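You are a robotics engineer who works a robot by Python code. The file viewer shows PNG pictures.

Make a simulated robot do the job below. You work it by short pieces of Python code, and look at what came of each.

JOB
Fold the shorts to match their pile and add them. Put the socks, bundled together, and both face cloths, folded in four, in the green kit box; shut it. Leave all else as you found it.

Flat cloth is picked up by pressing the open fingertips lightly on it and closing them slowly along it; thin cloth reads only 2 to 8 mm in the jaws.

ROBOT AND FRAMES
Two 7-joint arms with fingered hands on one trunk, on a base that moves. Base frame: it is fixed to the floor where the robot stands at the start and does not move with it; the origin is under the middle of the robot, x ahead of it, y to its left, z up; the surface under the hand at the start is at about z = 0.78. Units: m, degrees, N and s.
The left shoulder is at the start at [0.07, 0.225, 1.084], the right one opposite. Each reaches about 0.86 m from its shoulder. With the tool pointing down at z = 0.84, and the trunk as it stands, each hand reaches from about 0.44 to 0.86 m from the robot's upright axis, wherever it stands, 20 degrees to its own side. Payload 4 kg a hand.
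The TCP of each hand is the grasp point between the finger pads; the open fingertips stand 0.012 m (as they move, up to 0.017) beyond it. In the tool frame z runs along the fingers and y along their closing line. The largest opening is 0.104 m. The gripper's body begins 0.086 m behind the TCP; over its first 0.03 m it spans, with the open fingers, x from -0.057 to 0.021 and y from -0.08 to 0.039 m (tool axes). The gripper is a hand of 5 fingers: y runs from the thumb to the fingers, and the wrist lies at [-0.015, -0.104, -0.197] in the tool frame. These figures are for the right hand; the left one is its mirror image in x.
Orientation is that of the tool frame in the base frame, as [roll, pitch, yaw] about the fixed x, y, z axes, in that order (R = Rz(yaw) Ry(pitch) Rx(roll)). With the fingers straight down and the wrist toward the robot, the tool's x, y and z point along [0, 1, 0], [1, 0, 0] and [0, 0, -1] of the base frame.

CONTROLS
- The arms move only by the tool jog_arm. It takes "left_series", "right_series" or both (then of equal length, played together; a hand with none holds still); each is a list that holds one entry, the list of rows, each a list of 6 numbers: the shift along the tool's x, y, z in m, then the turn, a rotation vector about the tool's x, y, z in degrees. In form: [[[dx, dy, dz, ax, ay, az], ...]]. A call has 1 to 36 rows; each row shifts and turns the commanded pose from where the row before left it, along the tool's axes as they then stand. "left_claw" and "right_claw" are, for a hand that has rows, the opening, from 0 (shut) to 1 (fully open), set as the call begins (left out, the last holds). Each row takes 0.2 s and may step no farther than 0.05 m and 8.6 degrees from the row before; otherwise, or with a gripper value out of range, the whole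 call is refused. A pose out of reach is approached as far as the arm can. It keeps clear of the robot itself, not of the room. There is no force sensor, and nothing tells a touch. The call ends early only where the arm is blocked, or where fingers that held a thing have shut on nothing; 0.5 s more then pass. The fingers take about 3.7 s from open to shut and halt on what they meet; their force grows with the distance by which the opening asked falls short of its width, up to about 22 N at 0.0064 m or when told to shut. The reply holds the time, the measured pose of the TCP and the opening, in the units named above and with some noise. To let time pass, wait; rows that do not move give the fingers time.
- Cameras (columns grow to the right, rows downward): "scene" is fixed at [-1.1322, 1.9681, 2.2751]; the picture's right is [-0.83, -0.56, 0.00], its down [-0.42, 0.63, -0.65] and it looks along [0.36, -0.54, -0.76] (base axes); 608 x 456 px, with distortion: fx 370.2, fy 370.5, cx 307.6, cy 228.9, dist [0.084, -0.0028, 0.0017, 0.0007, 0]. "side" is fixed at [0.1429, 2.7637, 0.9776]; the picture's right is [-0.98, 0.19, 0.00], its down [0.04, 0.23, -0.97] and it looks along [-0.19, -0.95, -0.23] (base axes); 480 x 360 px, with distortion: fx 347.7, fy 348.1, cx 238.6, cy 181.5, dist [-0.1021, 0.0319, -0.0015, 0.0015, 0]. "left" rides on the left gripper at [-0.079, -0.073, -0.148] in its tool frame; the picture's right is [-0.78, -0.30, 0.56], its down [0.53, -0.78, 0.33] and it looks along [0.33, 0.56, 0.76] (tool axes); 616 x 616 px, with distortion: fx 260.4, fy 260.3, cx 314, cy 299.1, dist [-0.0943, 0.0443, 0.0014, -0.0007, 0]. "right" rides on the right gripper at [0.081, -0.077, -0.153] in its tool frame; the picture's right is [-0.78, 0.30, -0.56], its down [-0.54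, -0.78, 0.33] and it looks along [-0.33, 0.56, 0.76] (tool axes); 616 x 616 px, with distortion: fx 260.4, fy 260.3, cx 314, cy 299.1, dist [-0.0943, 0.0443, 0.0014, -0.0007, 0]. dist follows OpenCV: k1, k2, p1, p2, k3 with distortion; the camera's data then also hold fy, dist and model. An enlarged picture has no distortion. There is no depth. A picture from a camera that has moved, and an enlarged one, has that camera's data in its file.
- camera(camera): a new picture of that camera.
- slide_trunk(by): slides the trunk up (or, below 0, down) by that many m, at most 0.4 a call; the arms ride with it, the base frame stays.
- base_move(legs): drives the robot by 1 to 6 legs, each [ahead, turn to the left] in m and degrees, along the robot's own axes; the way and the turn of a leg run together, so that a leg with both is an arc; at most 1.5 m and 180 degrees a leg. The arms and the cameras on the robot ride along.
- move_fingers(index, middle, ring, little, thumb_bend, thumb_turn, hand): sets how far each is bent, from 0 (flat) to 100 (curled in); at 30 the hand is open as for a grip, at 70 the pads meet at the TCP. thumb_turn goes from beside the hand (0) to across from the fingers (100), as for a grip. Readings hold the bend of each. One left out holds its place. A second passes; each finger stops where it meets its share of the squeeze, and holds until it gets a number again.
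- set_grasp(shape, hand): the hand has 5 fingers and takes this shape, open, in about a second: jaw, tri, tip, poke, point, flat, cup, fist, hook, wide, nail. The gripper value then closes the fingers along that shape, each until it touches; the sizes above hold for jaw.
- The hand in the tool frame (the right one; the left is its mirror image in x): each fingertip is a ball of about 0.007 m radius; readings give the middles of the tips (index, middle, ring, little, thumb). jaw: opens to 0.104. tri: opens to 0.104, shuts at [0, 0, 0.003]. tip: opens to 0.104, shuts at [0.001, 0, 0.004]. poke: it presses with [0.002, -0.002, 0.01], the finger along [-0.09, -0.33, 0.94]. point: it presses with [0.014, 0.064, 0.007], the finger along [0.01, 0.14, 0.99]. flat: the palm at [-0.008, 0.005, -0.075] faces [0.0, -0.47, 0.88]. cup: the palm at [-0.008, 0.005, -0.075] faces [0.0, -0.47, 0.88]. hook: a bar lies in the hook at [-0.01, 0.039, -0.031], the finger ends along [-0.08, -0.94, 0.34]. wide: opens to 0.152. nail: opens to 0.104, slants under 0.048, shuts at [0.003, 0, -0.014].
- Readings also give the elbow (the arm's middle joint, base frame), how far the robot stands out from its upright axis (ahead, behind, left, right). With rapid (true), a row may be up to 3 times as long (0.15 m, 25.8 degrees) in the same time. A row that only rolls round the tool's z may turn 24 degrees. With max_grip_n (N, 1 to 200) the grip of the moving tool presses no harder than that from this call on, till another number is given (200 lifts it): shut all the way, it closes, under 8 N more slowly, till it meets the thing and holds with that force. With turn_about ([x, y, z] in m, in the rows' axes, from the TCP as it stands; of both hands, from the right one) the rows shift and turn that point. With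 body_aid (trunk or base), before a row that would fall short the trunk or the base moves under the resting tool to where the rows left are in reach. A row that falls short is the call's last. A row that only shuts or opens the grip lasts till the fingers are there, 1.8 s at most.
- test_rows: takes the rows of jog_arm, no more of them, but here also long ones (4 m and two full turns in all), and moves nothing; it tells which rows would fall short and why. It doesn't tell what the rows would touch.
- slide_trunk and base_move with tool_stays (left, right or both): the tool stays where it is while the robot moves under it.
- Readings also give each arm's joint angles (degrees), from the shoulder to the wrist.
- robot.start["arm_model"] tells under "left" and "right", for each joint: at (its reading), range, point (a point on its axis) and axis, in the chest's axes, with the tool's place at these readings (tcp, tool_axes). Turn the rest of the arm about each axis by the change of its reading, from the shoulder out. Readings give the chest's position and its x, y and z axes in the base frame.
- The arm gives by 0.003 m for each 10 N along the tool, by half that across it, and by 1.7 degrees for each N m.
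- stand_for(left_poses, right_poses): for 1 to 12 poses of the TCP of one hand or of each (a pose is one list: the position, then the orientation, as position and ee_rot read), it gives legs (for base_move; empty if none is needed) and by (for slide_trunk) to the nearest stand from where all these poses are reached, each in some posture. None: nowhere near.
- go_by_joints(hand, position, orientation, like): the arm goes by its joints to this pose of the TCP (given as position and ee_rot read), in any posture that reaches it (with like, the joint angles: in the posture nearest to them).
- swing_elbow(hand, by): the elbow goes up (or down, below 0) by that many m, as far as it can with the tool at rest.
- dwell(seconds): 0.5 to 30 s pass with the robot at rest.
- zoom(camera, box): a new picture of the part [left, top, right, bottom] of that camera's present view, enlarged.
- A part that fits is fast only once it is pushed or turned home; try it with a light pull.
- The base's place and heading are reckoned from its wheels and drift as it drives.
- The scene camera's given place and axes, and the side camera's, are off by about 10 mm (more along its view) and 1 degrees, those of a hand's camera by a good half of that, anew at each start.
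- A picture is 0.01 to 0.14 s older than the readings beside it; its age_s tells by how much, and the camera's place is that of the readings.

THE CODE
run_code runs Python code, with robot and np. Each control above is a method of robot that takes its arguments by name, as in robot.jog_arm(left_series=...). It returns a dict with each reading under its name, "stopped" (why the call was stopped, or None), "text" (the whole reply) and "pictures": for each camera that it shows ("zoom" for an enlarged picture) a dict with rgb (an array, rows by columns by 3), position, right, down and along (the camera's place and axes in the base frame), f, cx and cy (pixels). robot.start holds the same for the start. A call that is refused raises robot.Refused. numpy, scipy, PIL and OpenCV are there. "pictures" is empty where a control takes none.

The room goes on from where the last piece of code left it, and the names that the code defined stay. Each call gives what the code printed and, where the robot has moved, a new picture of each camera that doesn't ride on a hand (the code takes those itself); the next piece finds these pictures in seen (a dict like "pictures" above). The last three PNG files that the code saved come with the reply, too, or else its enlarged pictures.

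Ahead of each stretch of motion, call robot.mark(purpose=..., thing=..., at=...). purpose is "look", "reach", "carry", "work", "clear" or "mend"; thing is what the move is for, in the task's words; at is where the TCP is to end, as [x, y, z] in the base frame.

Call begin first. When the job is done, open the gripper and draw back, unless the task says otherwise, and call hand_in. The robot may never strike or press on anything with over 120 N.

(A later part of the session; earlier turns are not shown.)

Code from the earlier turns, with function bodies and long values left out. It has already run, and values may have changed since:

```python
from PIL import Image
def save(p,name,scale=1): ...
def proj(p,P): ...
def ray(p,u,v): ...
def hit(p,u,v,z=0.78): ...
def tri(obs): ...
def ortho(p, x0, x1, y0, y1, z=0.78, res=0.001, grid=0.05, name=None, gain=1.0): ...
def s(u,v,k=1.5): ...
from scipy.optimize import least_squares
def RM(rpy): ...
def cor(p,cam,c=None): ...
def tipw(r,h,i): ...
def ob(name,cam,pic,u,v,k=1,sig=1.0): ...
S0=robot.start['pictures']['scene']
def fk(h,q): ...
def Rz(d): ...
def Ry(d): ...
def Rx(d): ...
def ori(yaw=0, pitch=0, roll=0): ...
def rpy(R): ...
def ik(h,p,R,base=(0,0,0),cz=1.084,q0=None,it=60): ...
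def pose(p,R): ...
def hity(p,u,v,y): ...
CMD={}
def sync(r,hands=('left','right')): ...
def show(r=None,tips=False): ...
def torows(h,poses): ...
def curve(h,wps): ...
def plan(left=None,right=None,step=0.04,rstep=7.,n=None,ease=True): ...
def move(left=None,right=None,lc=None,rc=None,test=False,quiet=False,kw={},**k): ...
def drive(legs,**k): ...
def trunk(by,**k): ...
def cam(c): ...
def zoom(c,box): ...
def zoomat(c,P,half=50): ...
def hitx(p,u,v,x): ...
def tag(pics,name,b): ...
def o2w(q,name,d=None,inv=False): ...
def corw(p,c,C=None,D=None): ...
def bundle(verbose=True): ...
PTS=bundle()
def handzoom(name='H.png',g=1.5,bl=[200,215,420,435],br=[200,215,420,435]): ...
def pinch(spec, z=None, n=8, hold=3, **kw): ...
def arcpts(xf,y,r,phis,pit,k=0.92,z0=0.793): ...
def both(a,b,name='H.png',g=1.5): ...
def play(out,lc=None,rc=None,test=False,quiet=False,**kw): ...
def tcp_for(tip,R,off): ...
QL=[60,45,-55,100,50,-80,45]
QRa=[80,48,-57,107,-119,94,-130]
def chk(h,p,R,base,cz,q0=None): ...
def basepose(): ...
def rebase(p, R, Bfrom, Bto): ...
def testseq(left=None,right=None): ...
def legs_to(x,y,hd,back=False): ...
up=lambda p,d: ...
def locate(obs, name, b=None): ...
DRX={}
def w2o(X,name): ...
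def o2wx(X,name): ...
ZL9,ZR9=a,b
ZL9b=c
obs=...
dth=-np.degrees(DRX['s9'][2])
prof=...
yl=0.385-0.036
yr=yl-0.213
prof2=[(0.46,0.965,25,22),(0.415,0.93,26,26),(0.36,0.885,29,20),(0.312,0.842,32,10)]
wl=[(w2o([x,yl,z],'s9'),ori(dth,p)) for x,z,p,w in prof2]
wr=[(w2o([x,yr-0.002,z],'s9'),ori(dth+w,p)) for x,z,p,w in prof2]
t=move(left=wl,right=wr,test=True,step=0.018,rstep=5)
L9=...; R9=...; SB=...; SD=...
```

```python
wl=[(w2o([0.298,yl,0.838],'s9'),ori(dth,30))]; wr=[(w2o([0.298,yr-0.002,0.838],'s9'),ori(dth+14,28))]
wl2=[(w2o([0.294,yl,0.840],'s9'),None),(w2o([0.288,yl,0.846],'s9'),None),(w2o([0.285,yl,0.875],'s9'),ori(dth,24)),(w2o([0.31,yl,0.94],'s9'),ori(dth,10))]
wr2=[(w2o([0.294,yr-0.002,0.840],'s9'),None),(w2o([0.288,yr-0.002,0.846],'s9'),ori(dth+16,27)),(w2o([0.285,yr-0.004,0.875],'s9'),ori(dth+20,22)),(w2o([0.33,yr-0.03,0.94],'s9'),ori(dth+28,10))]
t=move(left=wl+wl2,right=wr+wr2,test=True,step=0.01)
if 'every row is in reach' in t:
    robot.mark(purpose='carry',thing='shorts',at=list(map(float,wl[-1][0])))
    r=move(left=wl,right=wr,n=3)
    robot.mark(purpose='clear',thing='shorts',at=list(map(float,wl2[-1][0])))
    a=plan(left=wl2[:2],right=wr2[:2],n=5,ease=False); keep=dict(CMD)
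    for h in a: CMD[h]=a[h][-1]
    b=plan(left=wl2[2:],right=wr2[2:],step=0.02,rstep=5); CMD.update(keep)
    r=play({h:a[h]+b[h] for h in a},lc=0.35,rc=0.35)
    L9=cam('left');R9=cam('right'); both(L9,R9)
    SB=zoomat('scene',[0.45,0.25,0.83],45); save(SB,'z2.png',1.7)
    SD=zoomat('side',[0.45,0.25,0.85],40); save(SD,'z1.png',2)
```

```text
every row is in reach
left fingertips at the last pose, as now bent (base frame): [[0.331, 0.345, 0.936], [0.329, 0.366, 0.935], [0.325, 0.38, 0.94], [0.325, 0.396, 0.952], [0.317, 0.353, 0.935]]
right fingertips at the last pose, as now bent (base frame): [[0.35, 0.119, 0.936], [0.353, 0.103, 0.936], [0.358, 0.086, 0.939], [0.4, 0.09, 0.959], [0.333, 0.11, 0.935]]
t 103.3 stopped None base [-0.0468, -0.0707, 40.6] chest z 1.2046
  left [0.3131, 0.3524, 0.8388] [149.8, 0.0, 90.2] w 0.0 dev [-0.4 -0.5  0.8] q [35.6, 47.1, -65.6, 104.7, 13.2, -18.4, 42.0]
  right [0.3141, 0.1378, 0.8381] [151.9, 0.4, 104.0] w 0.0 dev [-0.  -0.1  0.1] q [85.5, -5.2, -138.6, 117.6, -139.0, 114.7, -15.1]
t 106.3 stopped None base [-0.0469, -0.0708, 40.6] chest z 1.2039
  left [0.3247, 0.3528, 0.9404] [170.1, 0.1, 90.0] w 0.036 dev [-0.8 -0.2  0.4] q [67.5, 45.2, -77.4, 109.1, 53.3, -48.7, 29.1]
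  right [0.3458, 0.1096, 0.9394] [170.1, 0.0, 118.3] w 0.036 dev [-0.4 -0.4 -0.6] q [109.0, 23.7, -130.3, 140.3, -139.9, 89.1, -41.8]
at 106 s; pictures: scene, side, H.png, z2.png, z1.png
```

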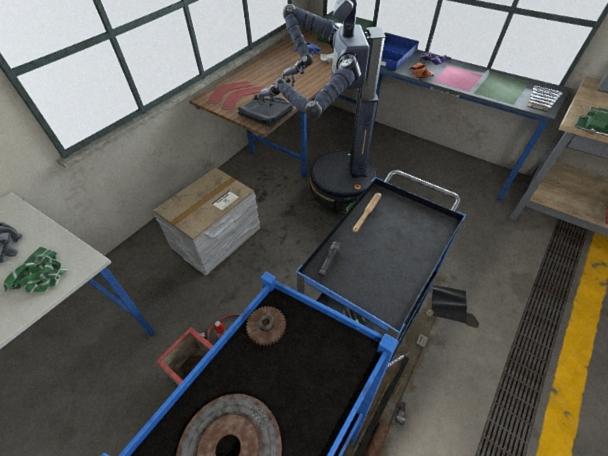

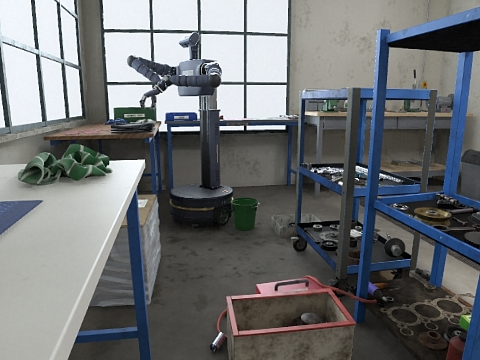

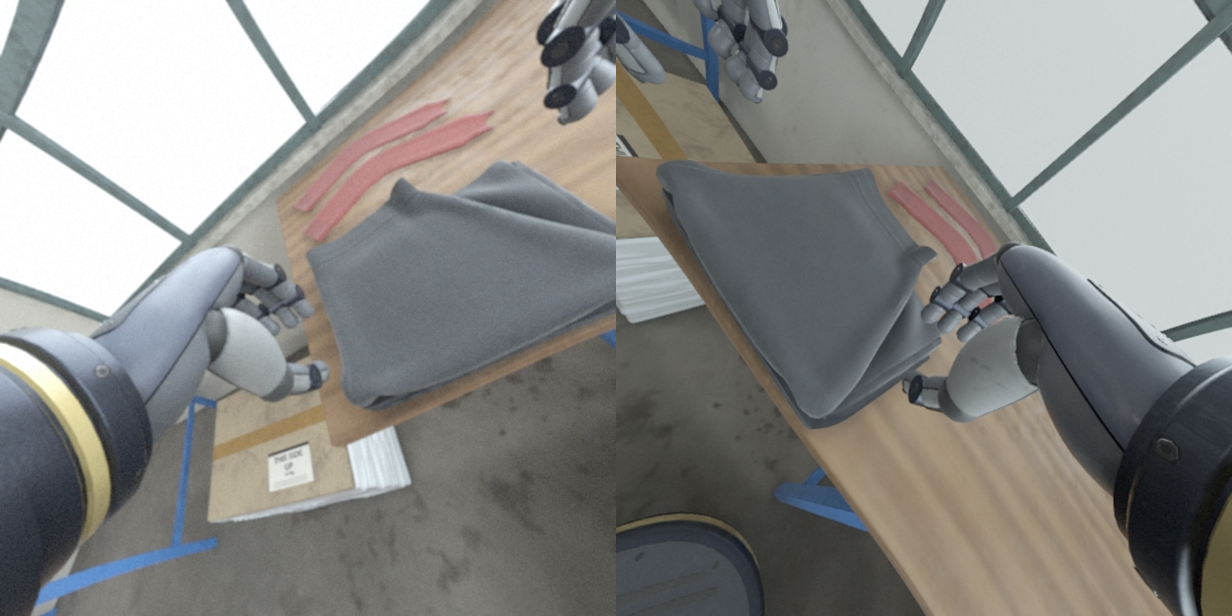

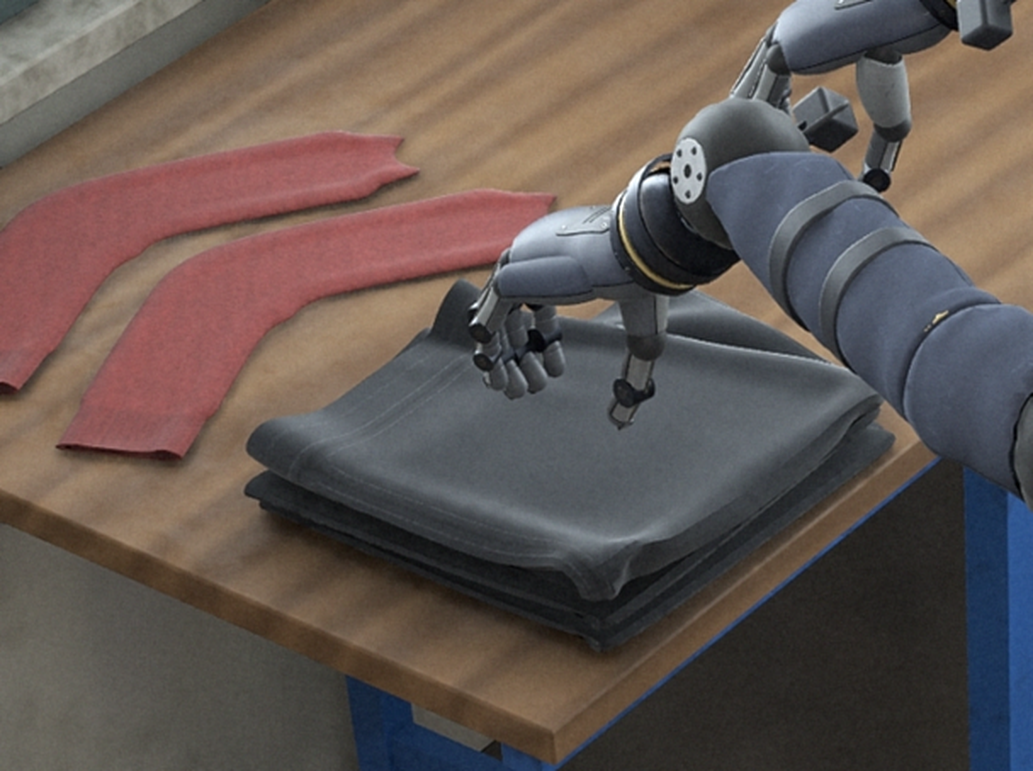

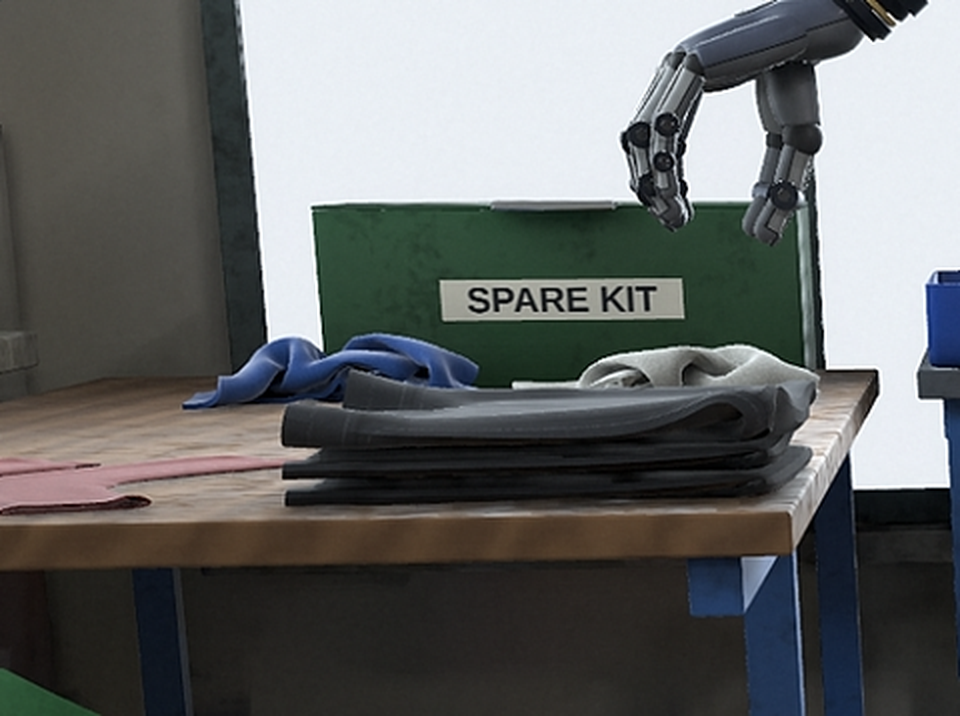

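```python
a=ortho(o2w(cor(L9,'left'),'s9',DRX['s9']),0.24,0.62,0.02,0.45,z=0.822,res=0.0007,gain=1.5)
b=ortho(o2w(cor(R9,'right'),'s9',DRX['s9']),0.24,0.62,0.02,0.45,z=0.822,res=0.0007,gain=1.7)
Image.fromarray(np.hstack([a,b])).save('oH.png')
both(zoom('left',[420,120,616,316]),zoom('right',[170,240,366,436]),'H0.png',1.6)
```

```text
at 106 s; pictures: oH.png, H0.png
```

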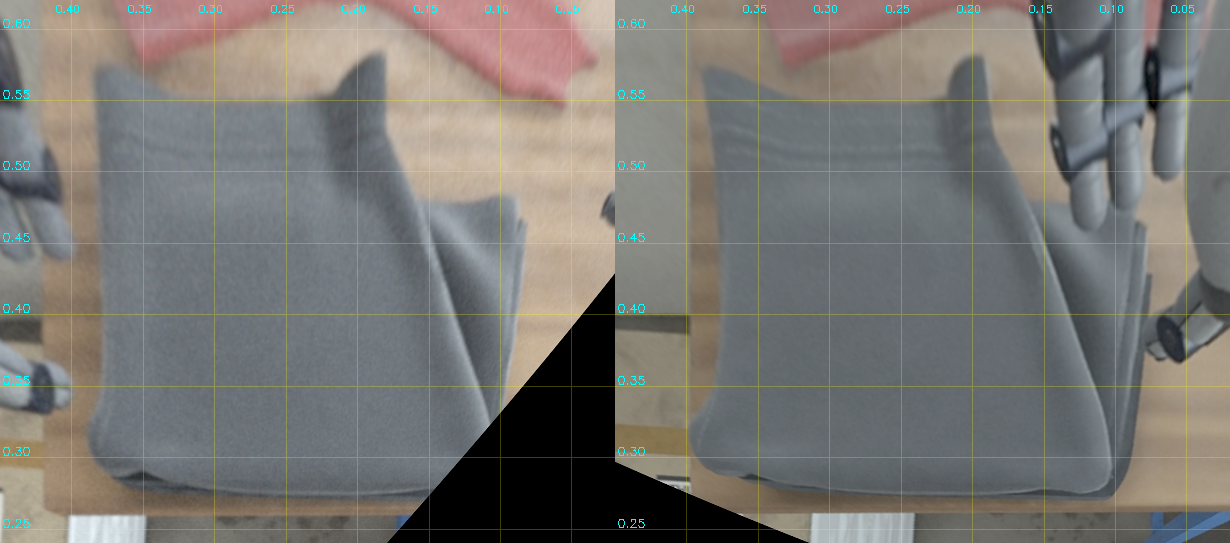

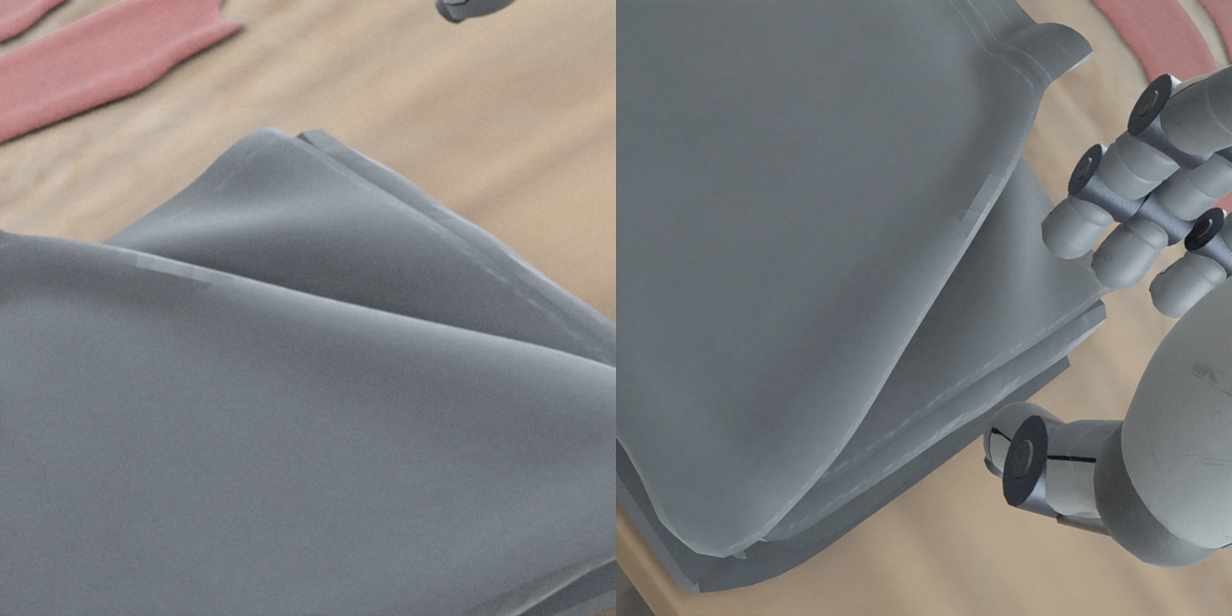

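```python
ZK=zoom('side',[215,185,275,240]); save(ZK,'z1.png',2)
ZK2=zoom('scene',[325,185,385,230]); save(ZK2,'z2.png',1.5)
print(ZK['rgb'].shape,ZK2['rgb'].shape)
Lw=o2w(cor(L9,'left'),'s9',DRX['s9'])
for uv in [(208,521),(354,497),(411,484)]: print(uv,[hit(Lw,*uv,z) for z in (0,0.4)])
for uv in [(153,212),(217,167),(254,191),(193,241),(206,275),(259,232)]: print(uv,[hit(cor(S0,'scene'),*uv,z) for z in (0,0.4)])
```

```text
(358, 480, 3) (454, 608, 3)
(208, 521) [array([0.3711, 1.7522, 0.    ]), array([0.3059, 1.2021, 0.4   ])]
(354, 497) [array([0.28  , 0.8616, 0.    ]), array([0.2485, 0.6409, 0.4   ])]
(411, 484) [array([0.2634, 0.6271, 0.    ]), array([0.238 , 0.4931, 0.4   ])]
(153, 212) [array([1.092 , 0.9913, 0.    ]), array([0.701 , 1.1628, 0.4   ])]
(217, 167) [array([1.0516, 0.2879, 0.    ]), array([0.6677, 0.5832, 0.4   ])]
(254, 191) [array([0.5723, 0.3365, 0.    ]), array([0.2727, 0.6233, 0.4   ])]
(193, 241) [array([0.6064, 1.0234, 0.    ]), array([0.3009, 1.1893, 0.4   ])]
(206, 275) [array([0.3043, 1.1903, 0.    ]), array([0.0519, 1.3268, 0.4   ])]
(259, 232) [array([0.2445, 0.6681, 0.    ]), array([0.0026, 0.8965, 0.4   ])]
at 106 s; pictures: z1.png, z2.png
```

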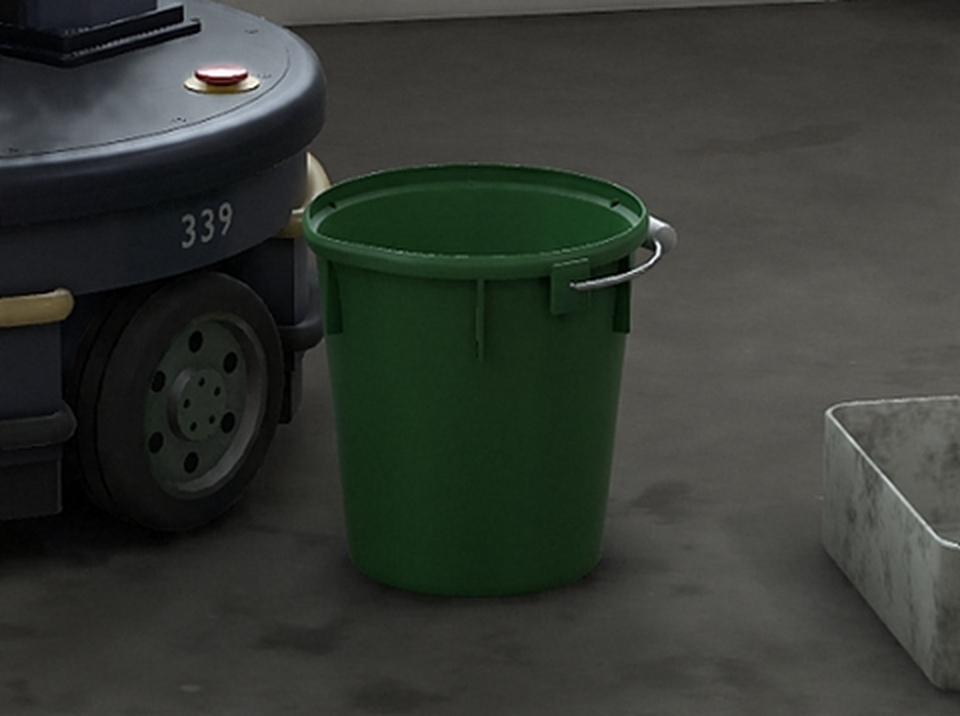

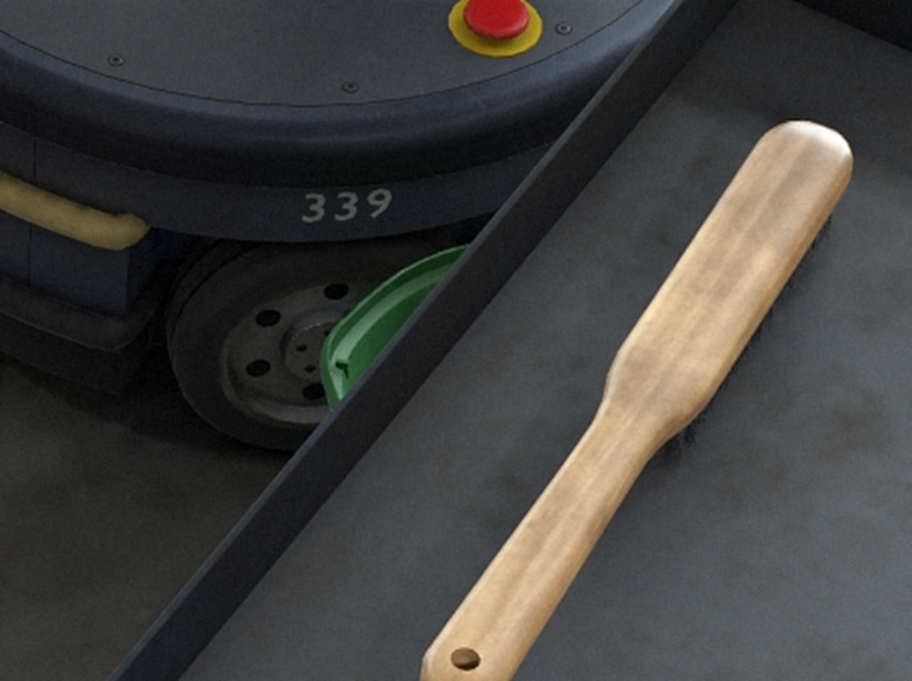

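```python
rimD=[(303,218),(350,178),(475,163),(600,178),(648,215),(590,247),(475,256),(360,245)]
rimS=[(327,400),(321,355),(340,318),(400,272),(462,246)]
def f(x):
    r=[np.linalg.norm(hit(cor(ZK,'side'),*s(*uv,2),x[2])[:2]-x[:2])-x[3] for uv in rimD]
    r+=[np.linalg.norm(hit(cor(ZK2,'scene'),*s(*uv,1.5),x[2])[:2]-x[:2])-x[3] for uv in rimS]
    return r
so=least_squares(f,[-0.38,0.22,0.23,0.1]); print(so.x,np.round(so.fun,3))
print('base front',hit(cor(ZK,'side'),*s(475,598,2),0))
BK=so.x[:2]; print('gap',np.linalg.norm(BK-[0.297,-0.025])-so.x[3])
def best(h,p,Rs,B,cz):
    o=[]
    for R in Rs:
        for q0 in ([QL] if h=='left' else [QRa]):
            q,e,m,P=ik(h,p,R,B,cz,q0=q0,it=40); o.append((round(e,3),-round(m),round(q[3])))
    return min(o)
for B in [(-0.02,0.02,0),(-0.01,0.05,0),(0.0,0.07,0),(-0.02,0.02,5),(-0.02,0.02,-5)]:
    print(B,best('left',[0.79,0.355,0.793],[ori(5),ori(15)],B,1.0),best('right',[0.765,0.05,0.793],[ori(15),ori(25)],B,1.0))
```

```text
[-0.3793  0.2069  0.217   0.1022] [ 0.003  0.    -0.001 -0.     0.001  0.002 -0.004  0.    -0.002  0.002  0.001 -0.003  0.   ]
base front [-0.3622  0.2875  0.    ]
gap 0.6127489361974251
(-0.02, 0.02, 0) (np.float64(0.002), -5, 7) (np.float64(0.036), -2, 4)
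(-0.01, 0.05, 0) (np.float64(0.0), -28, 30) (np.float64(0.0), -9, 23)
(0.0, 0.07, 0) (np.float64(0.0), -37, 39) (np.float64(0.0), -16, 37)
(-0.02, 0.02, 5) (np.float64(0.027), -16, 18) (np.float64(0.0), -13, 25)
(-0.02, 0.02, -5) (np.float64(0.0), -31, 33) (np.float64(0.051), -2, 4)
at 106 s; pictures: none, as the robot has not moved
```

```python
robot.mark(purpose='reach',thing='socks',at=[0.79,-0.31,0.94])
r=drive([[0,30],[-0.335,0],[0,-70.6]])
b=basepose(); tx,ty=0.255,-0.387
a=np.degrees(np.arctan2(ty-b[1],tx-b[0])); d=np.hypot(tx-b[0],ty-b[1]); turn=2*(a-b[2]); print(b,a,d,turn)
if r['stopped'] is None and abs(turn)<12:
    r=drive([[float(d),float(turn)]])
LA=cam('left');RA=cam('right'); both(LA,RA)
```

```text
t 113.1 stopped None base [-0.1602, -0.3859, 0.7] chest z 1.2039
  left [0.3943, -0.2978, 0.9399] [170.1, 0.1, 50.5] w 0.036 dev [0. 0. 0.] q [67.3, 45.2, -77.3, 109.1, 53.2, -48.6, 29.0]
  right [0.2554, -0.4988, 0.9396] [170.0, 0.0, 78.2] w 0.036 dev [0. 0. 0.] q [108.9, 23.5, -130.0, 140.1, -139.5, 89.5, -41.4]
[-0.1607 -0.3873  0.9282] 0.04134888349742753 0.4157001082511286 -1.773708726563983
t 115.5 stopped None base [0.2555, -0.3842, -1.3] chest z 1.2039
  left [0.817, -0.314, 0.9385] [170.2, 0.2, 48.6] w 0.036 dev [0. 0. 0.] q [67.3, 45.2, -77.3, 109.0, 53.3, -48.6, 29.0]
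  right [0.6716, -0.5101, 0.9384] [170.2, 0.1, 76.3] w 0.036 dev [0. 0. 0.] q [108.9, 23.5, -130.0, 140.1, -139.4, 89.4, -41.5]
at 116 s; pictures: scene, side, H.png
```

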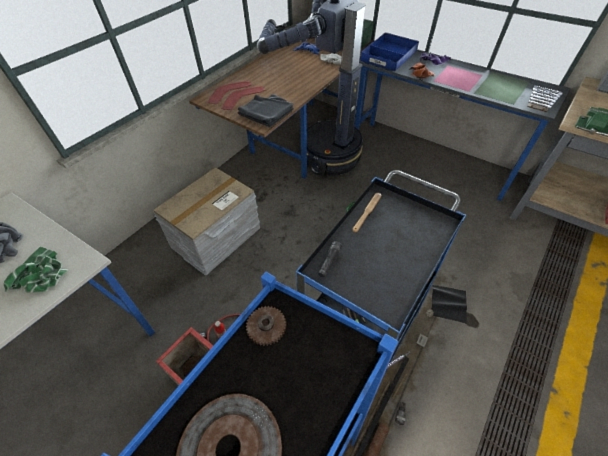

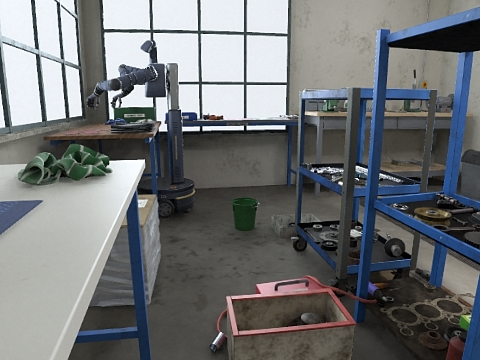

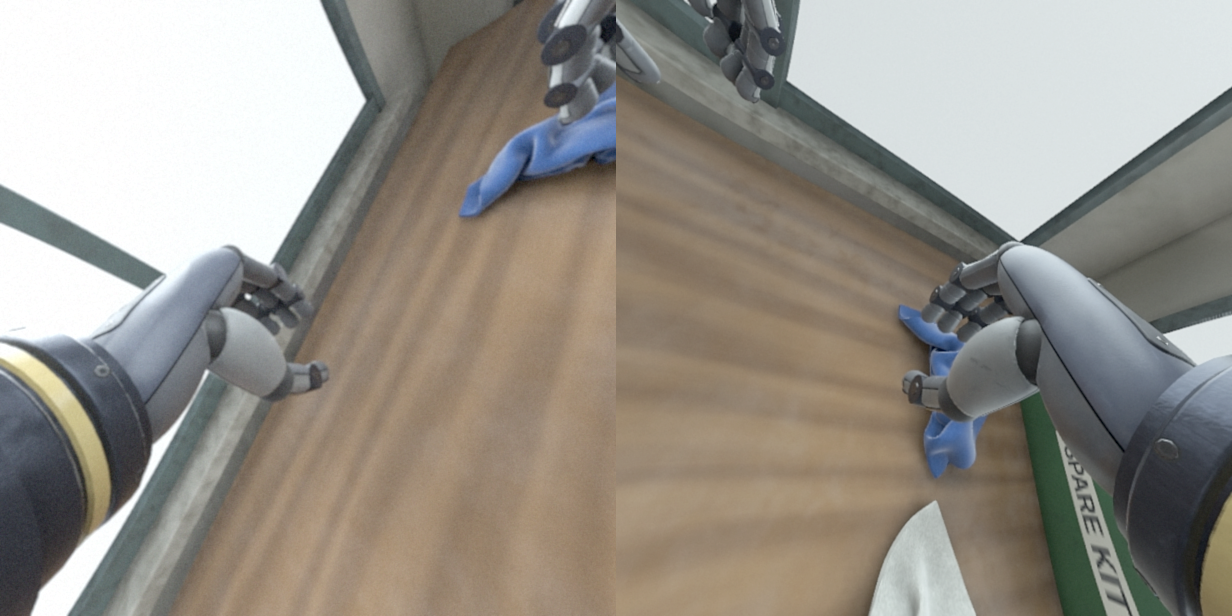

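```python
wl=[([0.80,-0.10,0.93],ori(-35,4)),([0.79,0.04,0.885],ori(-30,0))]
t=move(left=wl,test=True)
robot.mark(purpose='reach',thing='socks',at=[0.79,0.04,0.885])
r=move(left=wl,lc=0.34)
LA=cam('left'); save(LA,'L.png',1.5)
ortho(cor(LA,'left'),0.55,0.98,-0.08,0.45,z=0.783,res=0.0006,gain=1.2,name='oL.png');
```

```text
every row is in reach
left fingertips at the last pose, as now bent (base frame): [[0.808, 0.022, 0.882], [0.816, 0.037, 0.882], [0.825, 0.051, 0.886], [0.833, 0.063, 0.898], [0.766, 0.054, 0.883]]
t 118.8 stopped None base [0.2553, -0.3842, -1.3] chest z 1.2046
  left [0.7884, 0.0405, 0.8849] [-180.0, -0.1, 60.1] w 0.0351 dev [-1.6  0.5 -0.1] q [59.6, 78.8, -75.7, 91.5, 98.7, -39.7, -24.7]
  right [0.6693, -0.51, 0.9395] [170.0, 0.0, 76.3] w 0.036 dev [-2.3  0.1  1.1] q [108.8, 23.5, -130.1, 140.1, -139.6, 89.5, -41.4]
at 119 s; pictures: scene, side, L.png, oL.png
```

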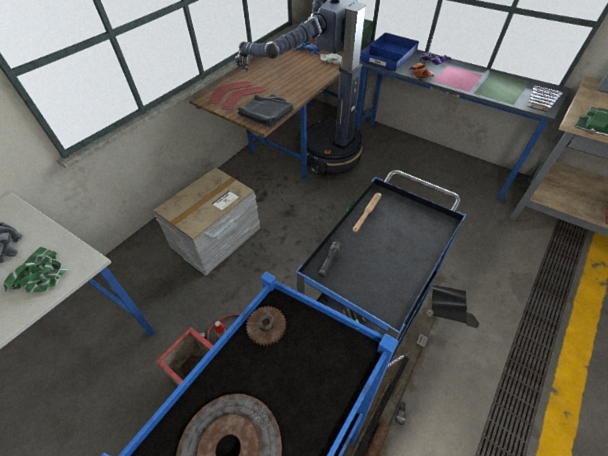

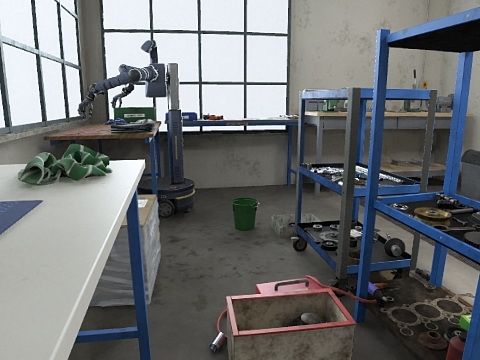

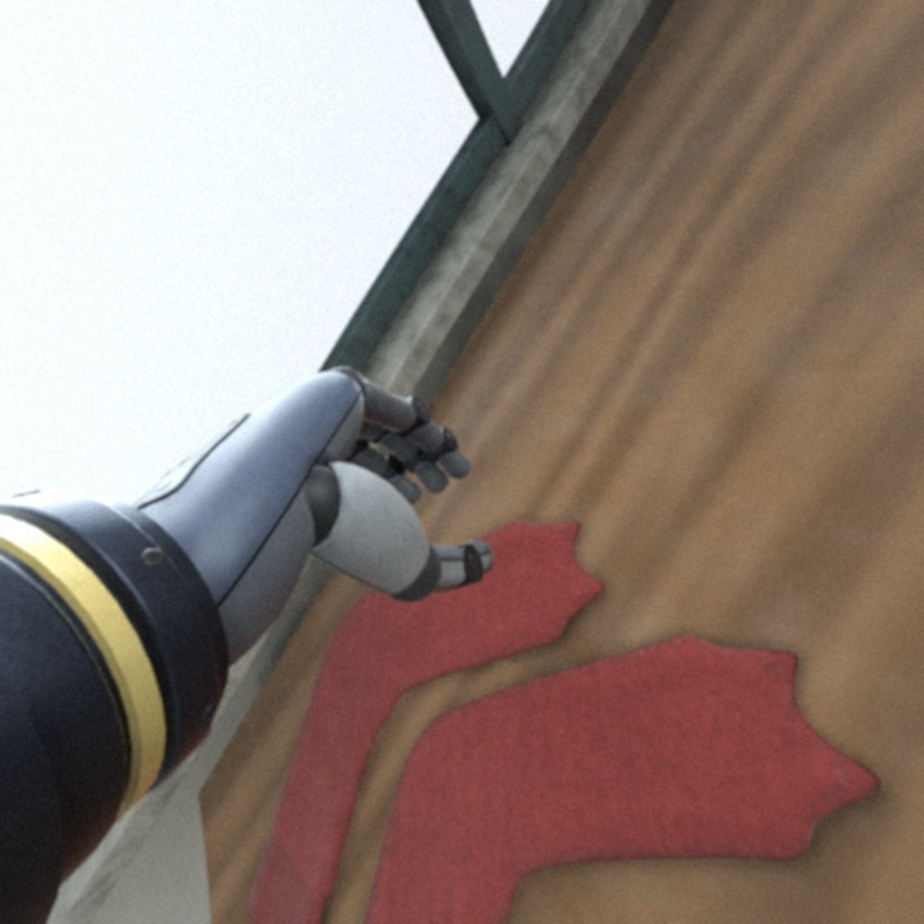

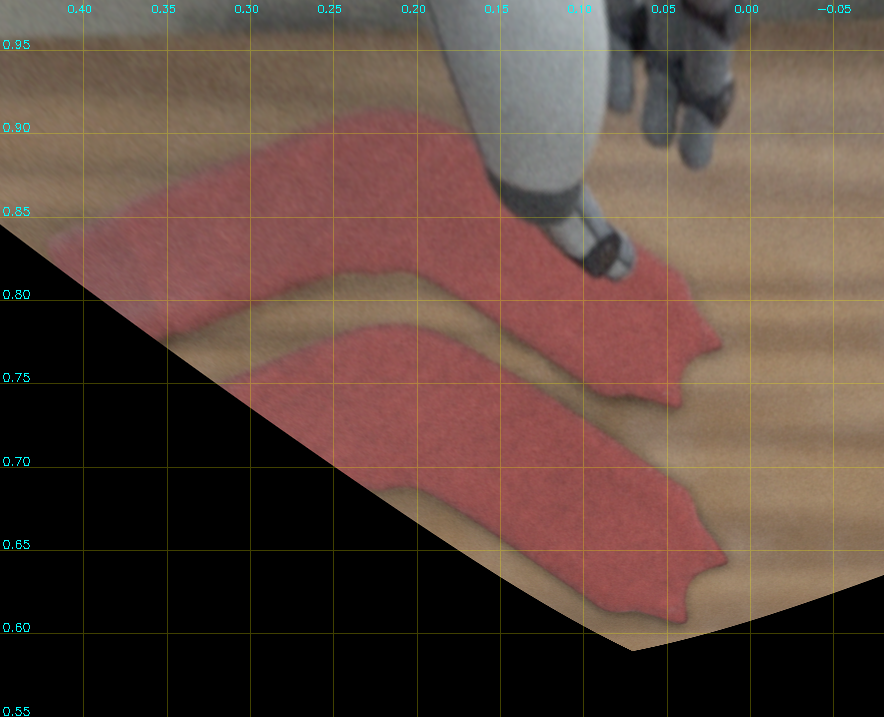

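```python
locate([('left',LA,*s(578,522),PTS['t1']),('left',LA,*s(603,588),PTS['t2']),('left',LA,*s(796,655),PTS['t3']),('left',LA,*s(878,782),PTS['t4']),('left',LA,*s(199,793),PTS['tFL'])],'sA')
p=np.array([0.783,0.063,0.7912])
robot.mark(purpose='reach',thing='socks',at=p.tolist())
r=move(left=[(up(p,0.03),ori(-33)),(up(p,0.006),None),(p,None)],step=0.018)
robot.mark(purpose='work',thing='socks',at=up(p,0.07).tolist())
r=pinch({'left':0},n=5,hold=4); show(tips=True)
a=zoom('left',[150,150,550,550])
r=move(left=[(up(p,0.02),None),(p+[0.0,0.015,0.075],None)],step=0.018)
both(a,cam('left'),g=1.2)
save(zoomat('scene',[0.75,0.2,0.8],40),'z2.png',1.5)
```

```text
drift [-0.0159 -0.0109] -1.216146991314651 res [ 0.3  0.   0.6 -0.8 -1.6  0.3  0.3  0.  -0.9  0. ]
t 120.7 stopped None base [0.2553, -0.3842, -1.3] chest z 1.2047
  left [0.782, 0.0632, 0.7932] [179.9, -0.1, 57.0] w 0.0351 dev [-1.   0.2  2. ] q [51.3, 73.0, -78.8, 78.8, 113.8, -31.7, -47.2]
  right [0.669, -0.5103, 0.9396] [170.0, 0.0, 76.3] w 0.036 dev [-2.6 -0.2  1.2] q [108.8, 23.5, -130.1, 140.1, -139.6, 89.5, -41.4]
t 124.2 stopped None base [0.2553, -0.3842, -1.3] chest z 1.2046
  left [0.782, 0.0627, 0.7928] [179.9, -0.1, 57.0] w 0.0 dev [-1.  -0.3  1.6] q [51.3, 73.0, -78.9, 78.8, 113.7, -31.6, -47.1]
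     [71.0, 71.0, 72.0, 71.0, 70.0, 100.0] [[-0.0072, -0.0001, 0.0038], [0.0122, 0.002, 0.0041], [0.0278, -0.0012, 0.0005], [0.0433, 0.0018, -0.0129], [0.0025, 0.0023, 0.0012]]
  right [0.669, -0.5103, 0.9396] [170.0, 0.0, 76.3] w 0.036 dev [-2.6 -0.2  1.2] q [108.8, 23.5, -130.1, 140.1, -139.6, 89.5, -41.4]
     [56.0, 56.0, 56.0, 56.0, 56.0, 100.0] [[0.0055, 0.0249, 0.0039], [-0.0106, 0.0258, 0.0037], [-0.0282, 0.0253, 0.0011], [-0.0418, 0.0281, -0.0117], [0.0007, -0.0271, 0.0026]]
t 125.7 stopped None base [0.2553, -0.3842, -1.3] chest z 1.2046
  left [0.7814, 0.0783, 0.8668] [180.0, 0.0, 57.1] w 0.0 dev [-1.6  0.3  0.6] q [56.7, 79.0, -75.2, 84.0, 110.6, -40.4, -41.7]
  right [0.6693, -0.51, 0.9395] [170.0, 0.0, 76.3] w 0.036 dev [-2.3  0.1  1.1] q [108.8, 23.5, -130.1, 140.1, -139.6, 89.5, -41.4]
at 126 s; pictures: scene, side, H.png, z2.png
```

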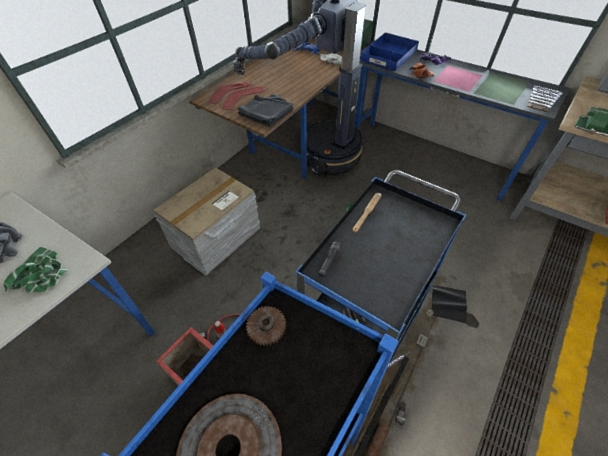

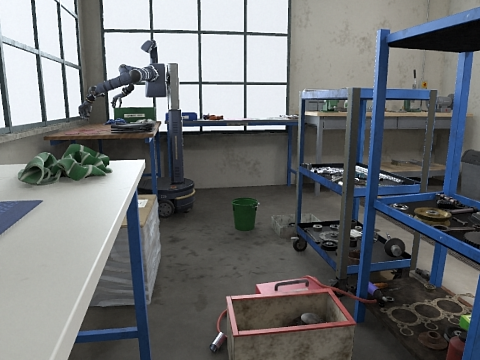

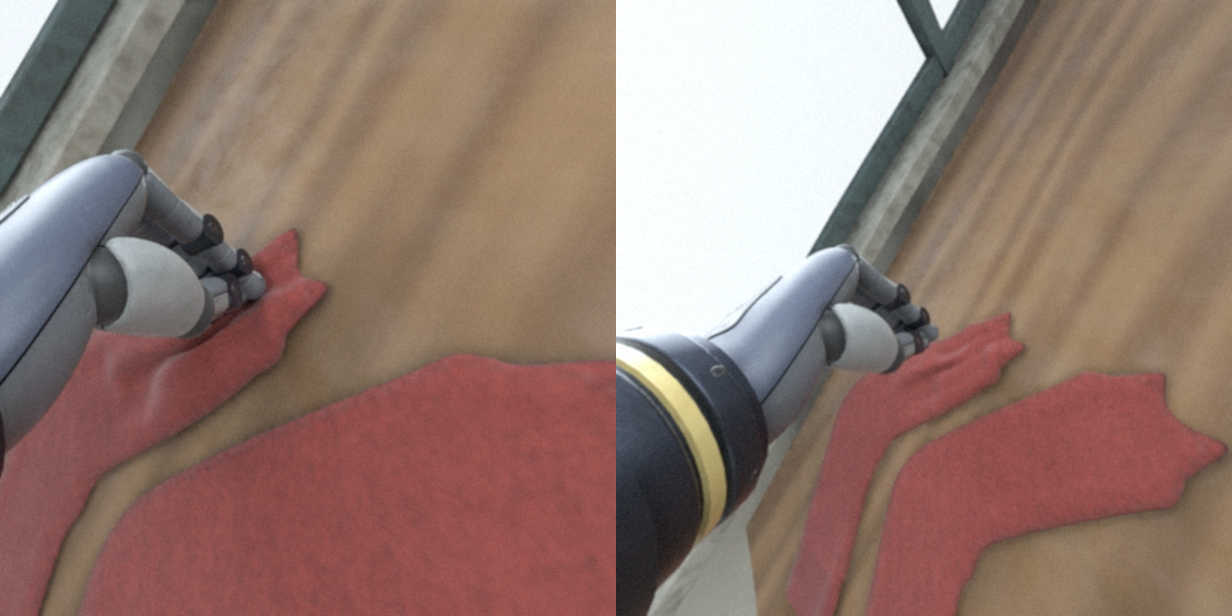

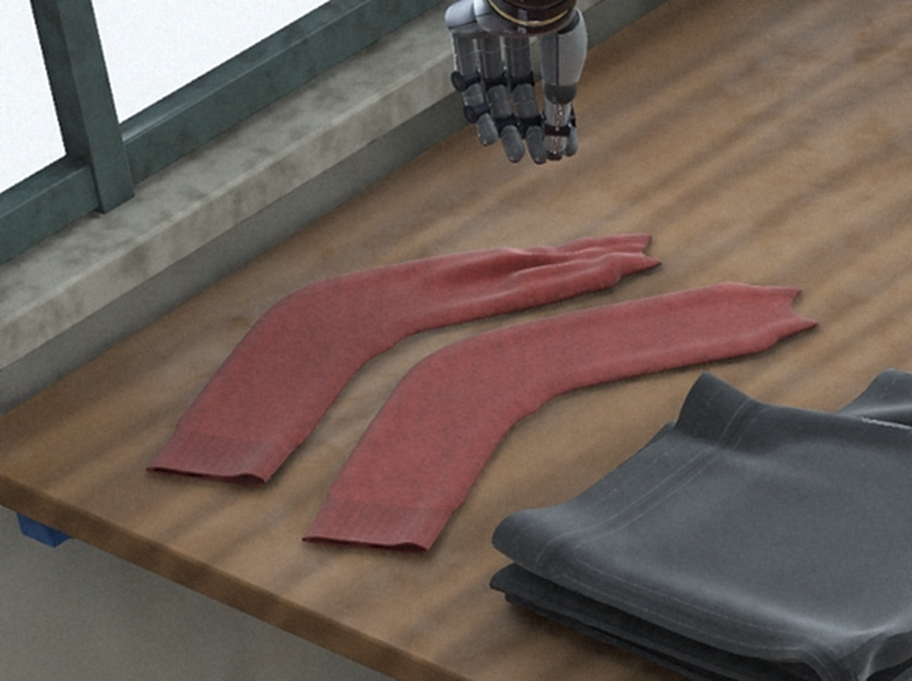

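```python
LA=cam('left')
a=ortho(cor(LA,'left'),0.6,0.92,-0.03,0.25,z=0.783,res=0.0005,gain=1.2)
SB=zoomat('scene',[0.75,0.15,0.8],35)
b=ortho(o2w(cor(SB,'scene'),'sA',DRX['sA'],inv=True),0.6,0.92,-0.03,0.25,z=0.783,res=0.0005,gain=1.2)
Image.fromarray(np.hstack([a,b])).save('oH.png')
```

```text
at 126 s; pictures: oH.png
```

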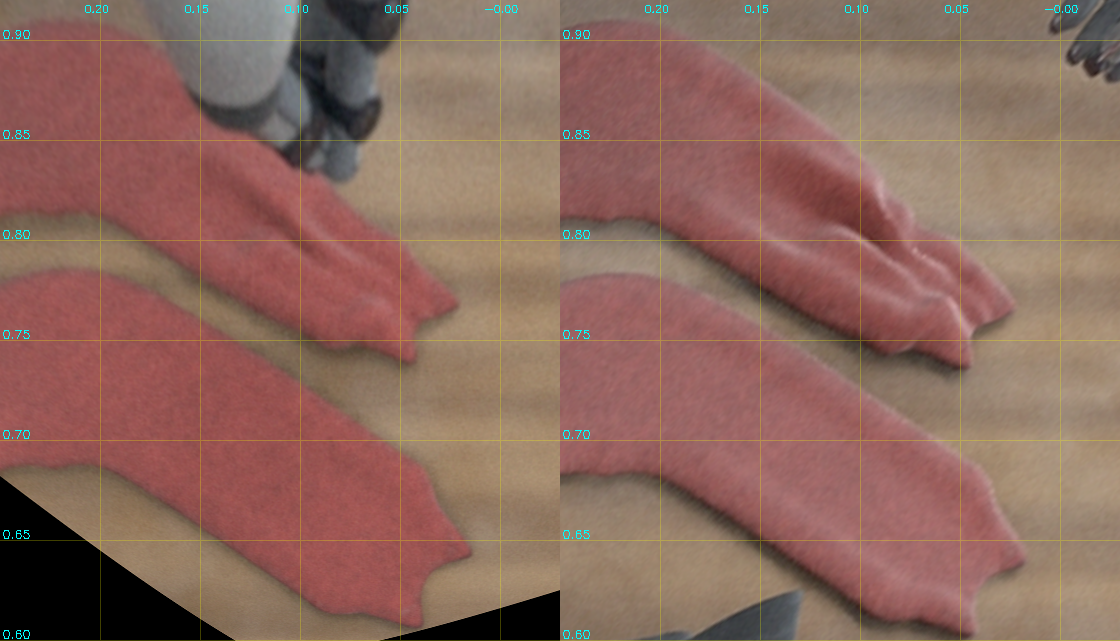

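```python
p=np.array([0.780,0.078,0.789])
robot.mark(purpose='mend',thing='socks',at=p.tolist())
r=move(left=[(up(p,0.055),ori(-33,1)),(up(p,0.03),None),(up(p,0.008),None),(p,None)],n=11,lc=0.58,quiet=True); show(tips=True)
a0=zoom('left',[150,150,550,550])
r=pinch({'left':0},n=8,hold=5); show(tips=True)
a=zoom('left',[150,150,550,550]); both(a0,a,g=1.2)
```

```text
t 128.3 stopped None base [0.2553, -0.3842, -1.3] chest z 1.2047
  left [0.7791, 0.0779, 0.792] [179.2, -0.1, 57.1] w 0.0618 dev [-0.9 -0.1  3. ] q [47.6, 73.4, -74.8, 76.6, 117.6, -32.6, -52.6]
     [47.0, 47.0, 47.0, 47.0, 46.0, 100.0] [[-0.0055, 0.0382, 0.0044], [0.0108, 0.037, 0.0045], [0.0269, 0.0375, -0.0001], [0.0427, 0.04, -0.0119], [-0.0002, -0.0376, 0.0033]]
  right [0.6688, -0.5107, 0.9397] [170.0, 0.0, 76.3] w 0.036 dev [-2.8 -0.6  1.3] q [108.8, 23.5, -130.1, 140.1, -139.6, 89.5, -41.4]
     [56.0, 56.0, 56.0, 56.0, 56.0, 100.0] [[0.0055, 0.0249, 0.0039], [-0.0106, 0.0258, 0.0037], [-0.0282, 0.0253, 0.0011], [-0.0418, 0.0281, -0.0117], [0.0007, -0.0271, 0.0026]]
t 133.8 stopped None base [0.2553, -0.3842, -1.3] chest z 1.2046
  left [0.7791, 0.0795, 0.7927] [179.2, -0.2, 57.1] w 0.0 dev [-0.9  1.5  3.7] q [47.7, 73.5, -74.8, 76.6, 117.5, -32.7, -52.6]
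     [70.0, 71.0, 72.0, 72.0, 69.0, 100.0] [[-0.0069, 0.0019, 0.0046], [0.0124, 0.0003, 0.0051], [0.0274, -0.0008, 0.0003], [0.0419, 0.0025, -0.0118], [0.0006, -0.0126, 0.004]]
  right [0.6687, -0.5102, 0.9398] [170.0, 0.0, 76.3] w 0.036 dev [-2.9 -0.1  1.4] q [108.8, 23.5, -130.1, 140.1, -139.6, 89.5, -41.4]
     [56.0, 56.0, 56.0, 56.0, 56.0, 100.0] [[0.0055, 0.0249, 0.0039], [-0.0106, 0.0258, 0.0037], [-0.0282, 0.0253, 0.0011], [-0.0418, 0.0281, -0.0117], [0.0007, -0.0271, 0.0026]]
at 134 s; pictures: scene, side, H.png
```

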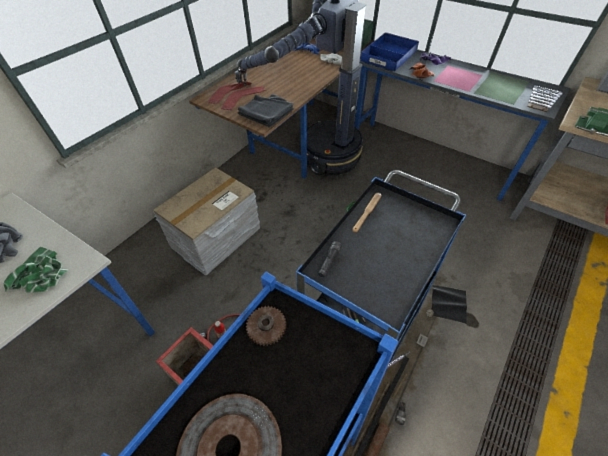

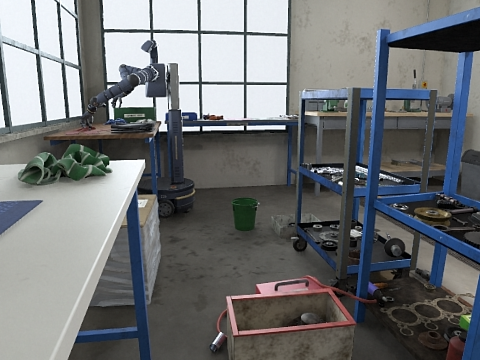

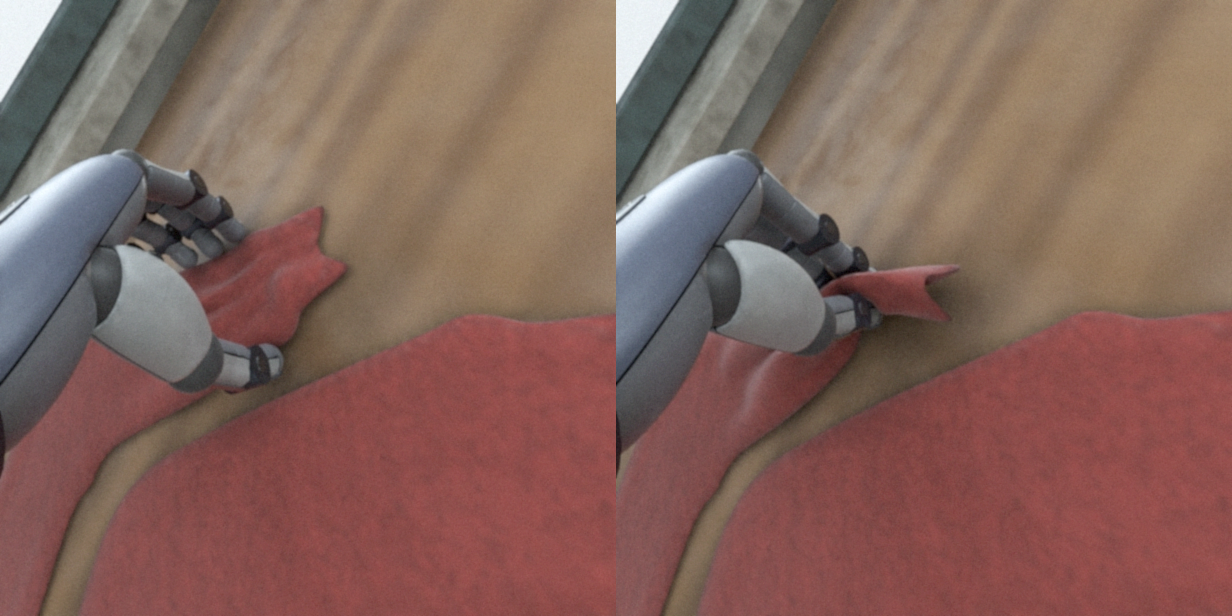

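```python
q=np.array([0.652,0.076,0.805])
robot.mark(purpose='carry',thing='socks',at=q.tolist())
r=move(left=[(up(p,0.03),None),([0.765,0.10,0.87],ori(-36)),([0.70,0.095,0.87],ori(-40)),([0.658,0.079,0.835],ori(-37)),(q,ori(-35))],step=0.02)
both(zoom('left',[150,150,550,550]),cam('left'),g=1.2)
SB=zoomat('scene',[0.72,0.18,0.8],40); save(SB,'z2.png',1.5)
```

```text
t 137.1 stopped None base [0.2553, -0.3842, -1.3] chest z 1.2046
  left [0.6512, 0.0764, 0.8052] [179.8, 0.2, 54.7] w 0.0 dev [-0.8  0.4  0.2] q [40.0, 93.1, -80.8, 99.6, 131.2, -21.4, -65.2]
  right [0.6693, -0.5099, 0.9396] [170.0, 0.0, 76.3] w 0.036 dev [-2.3  0.2  1.2] q [108.8, 23.5, -130.1, 140.1, -139.6, 89.5, -41.4]
at 137 s; pictures: scene, side, H.png, z2.png
```

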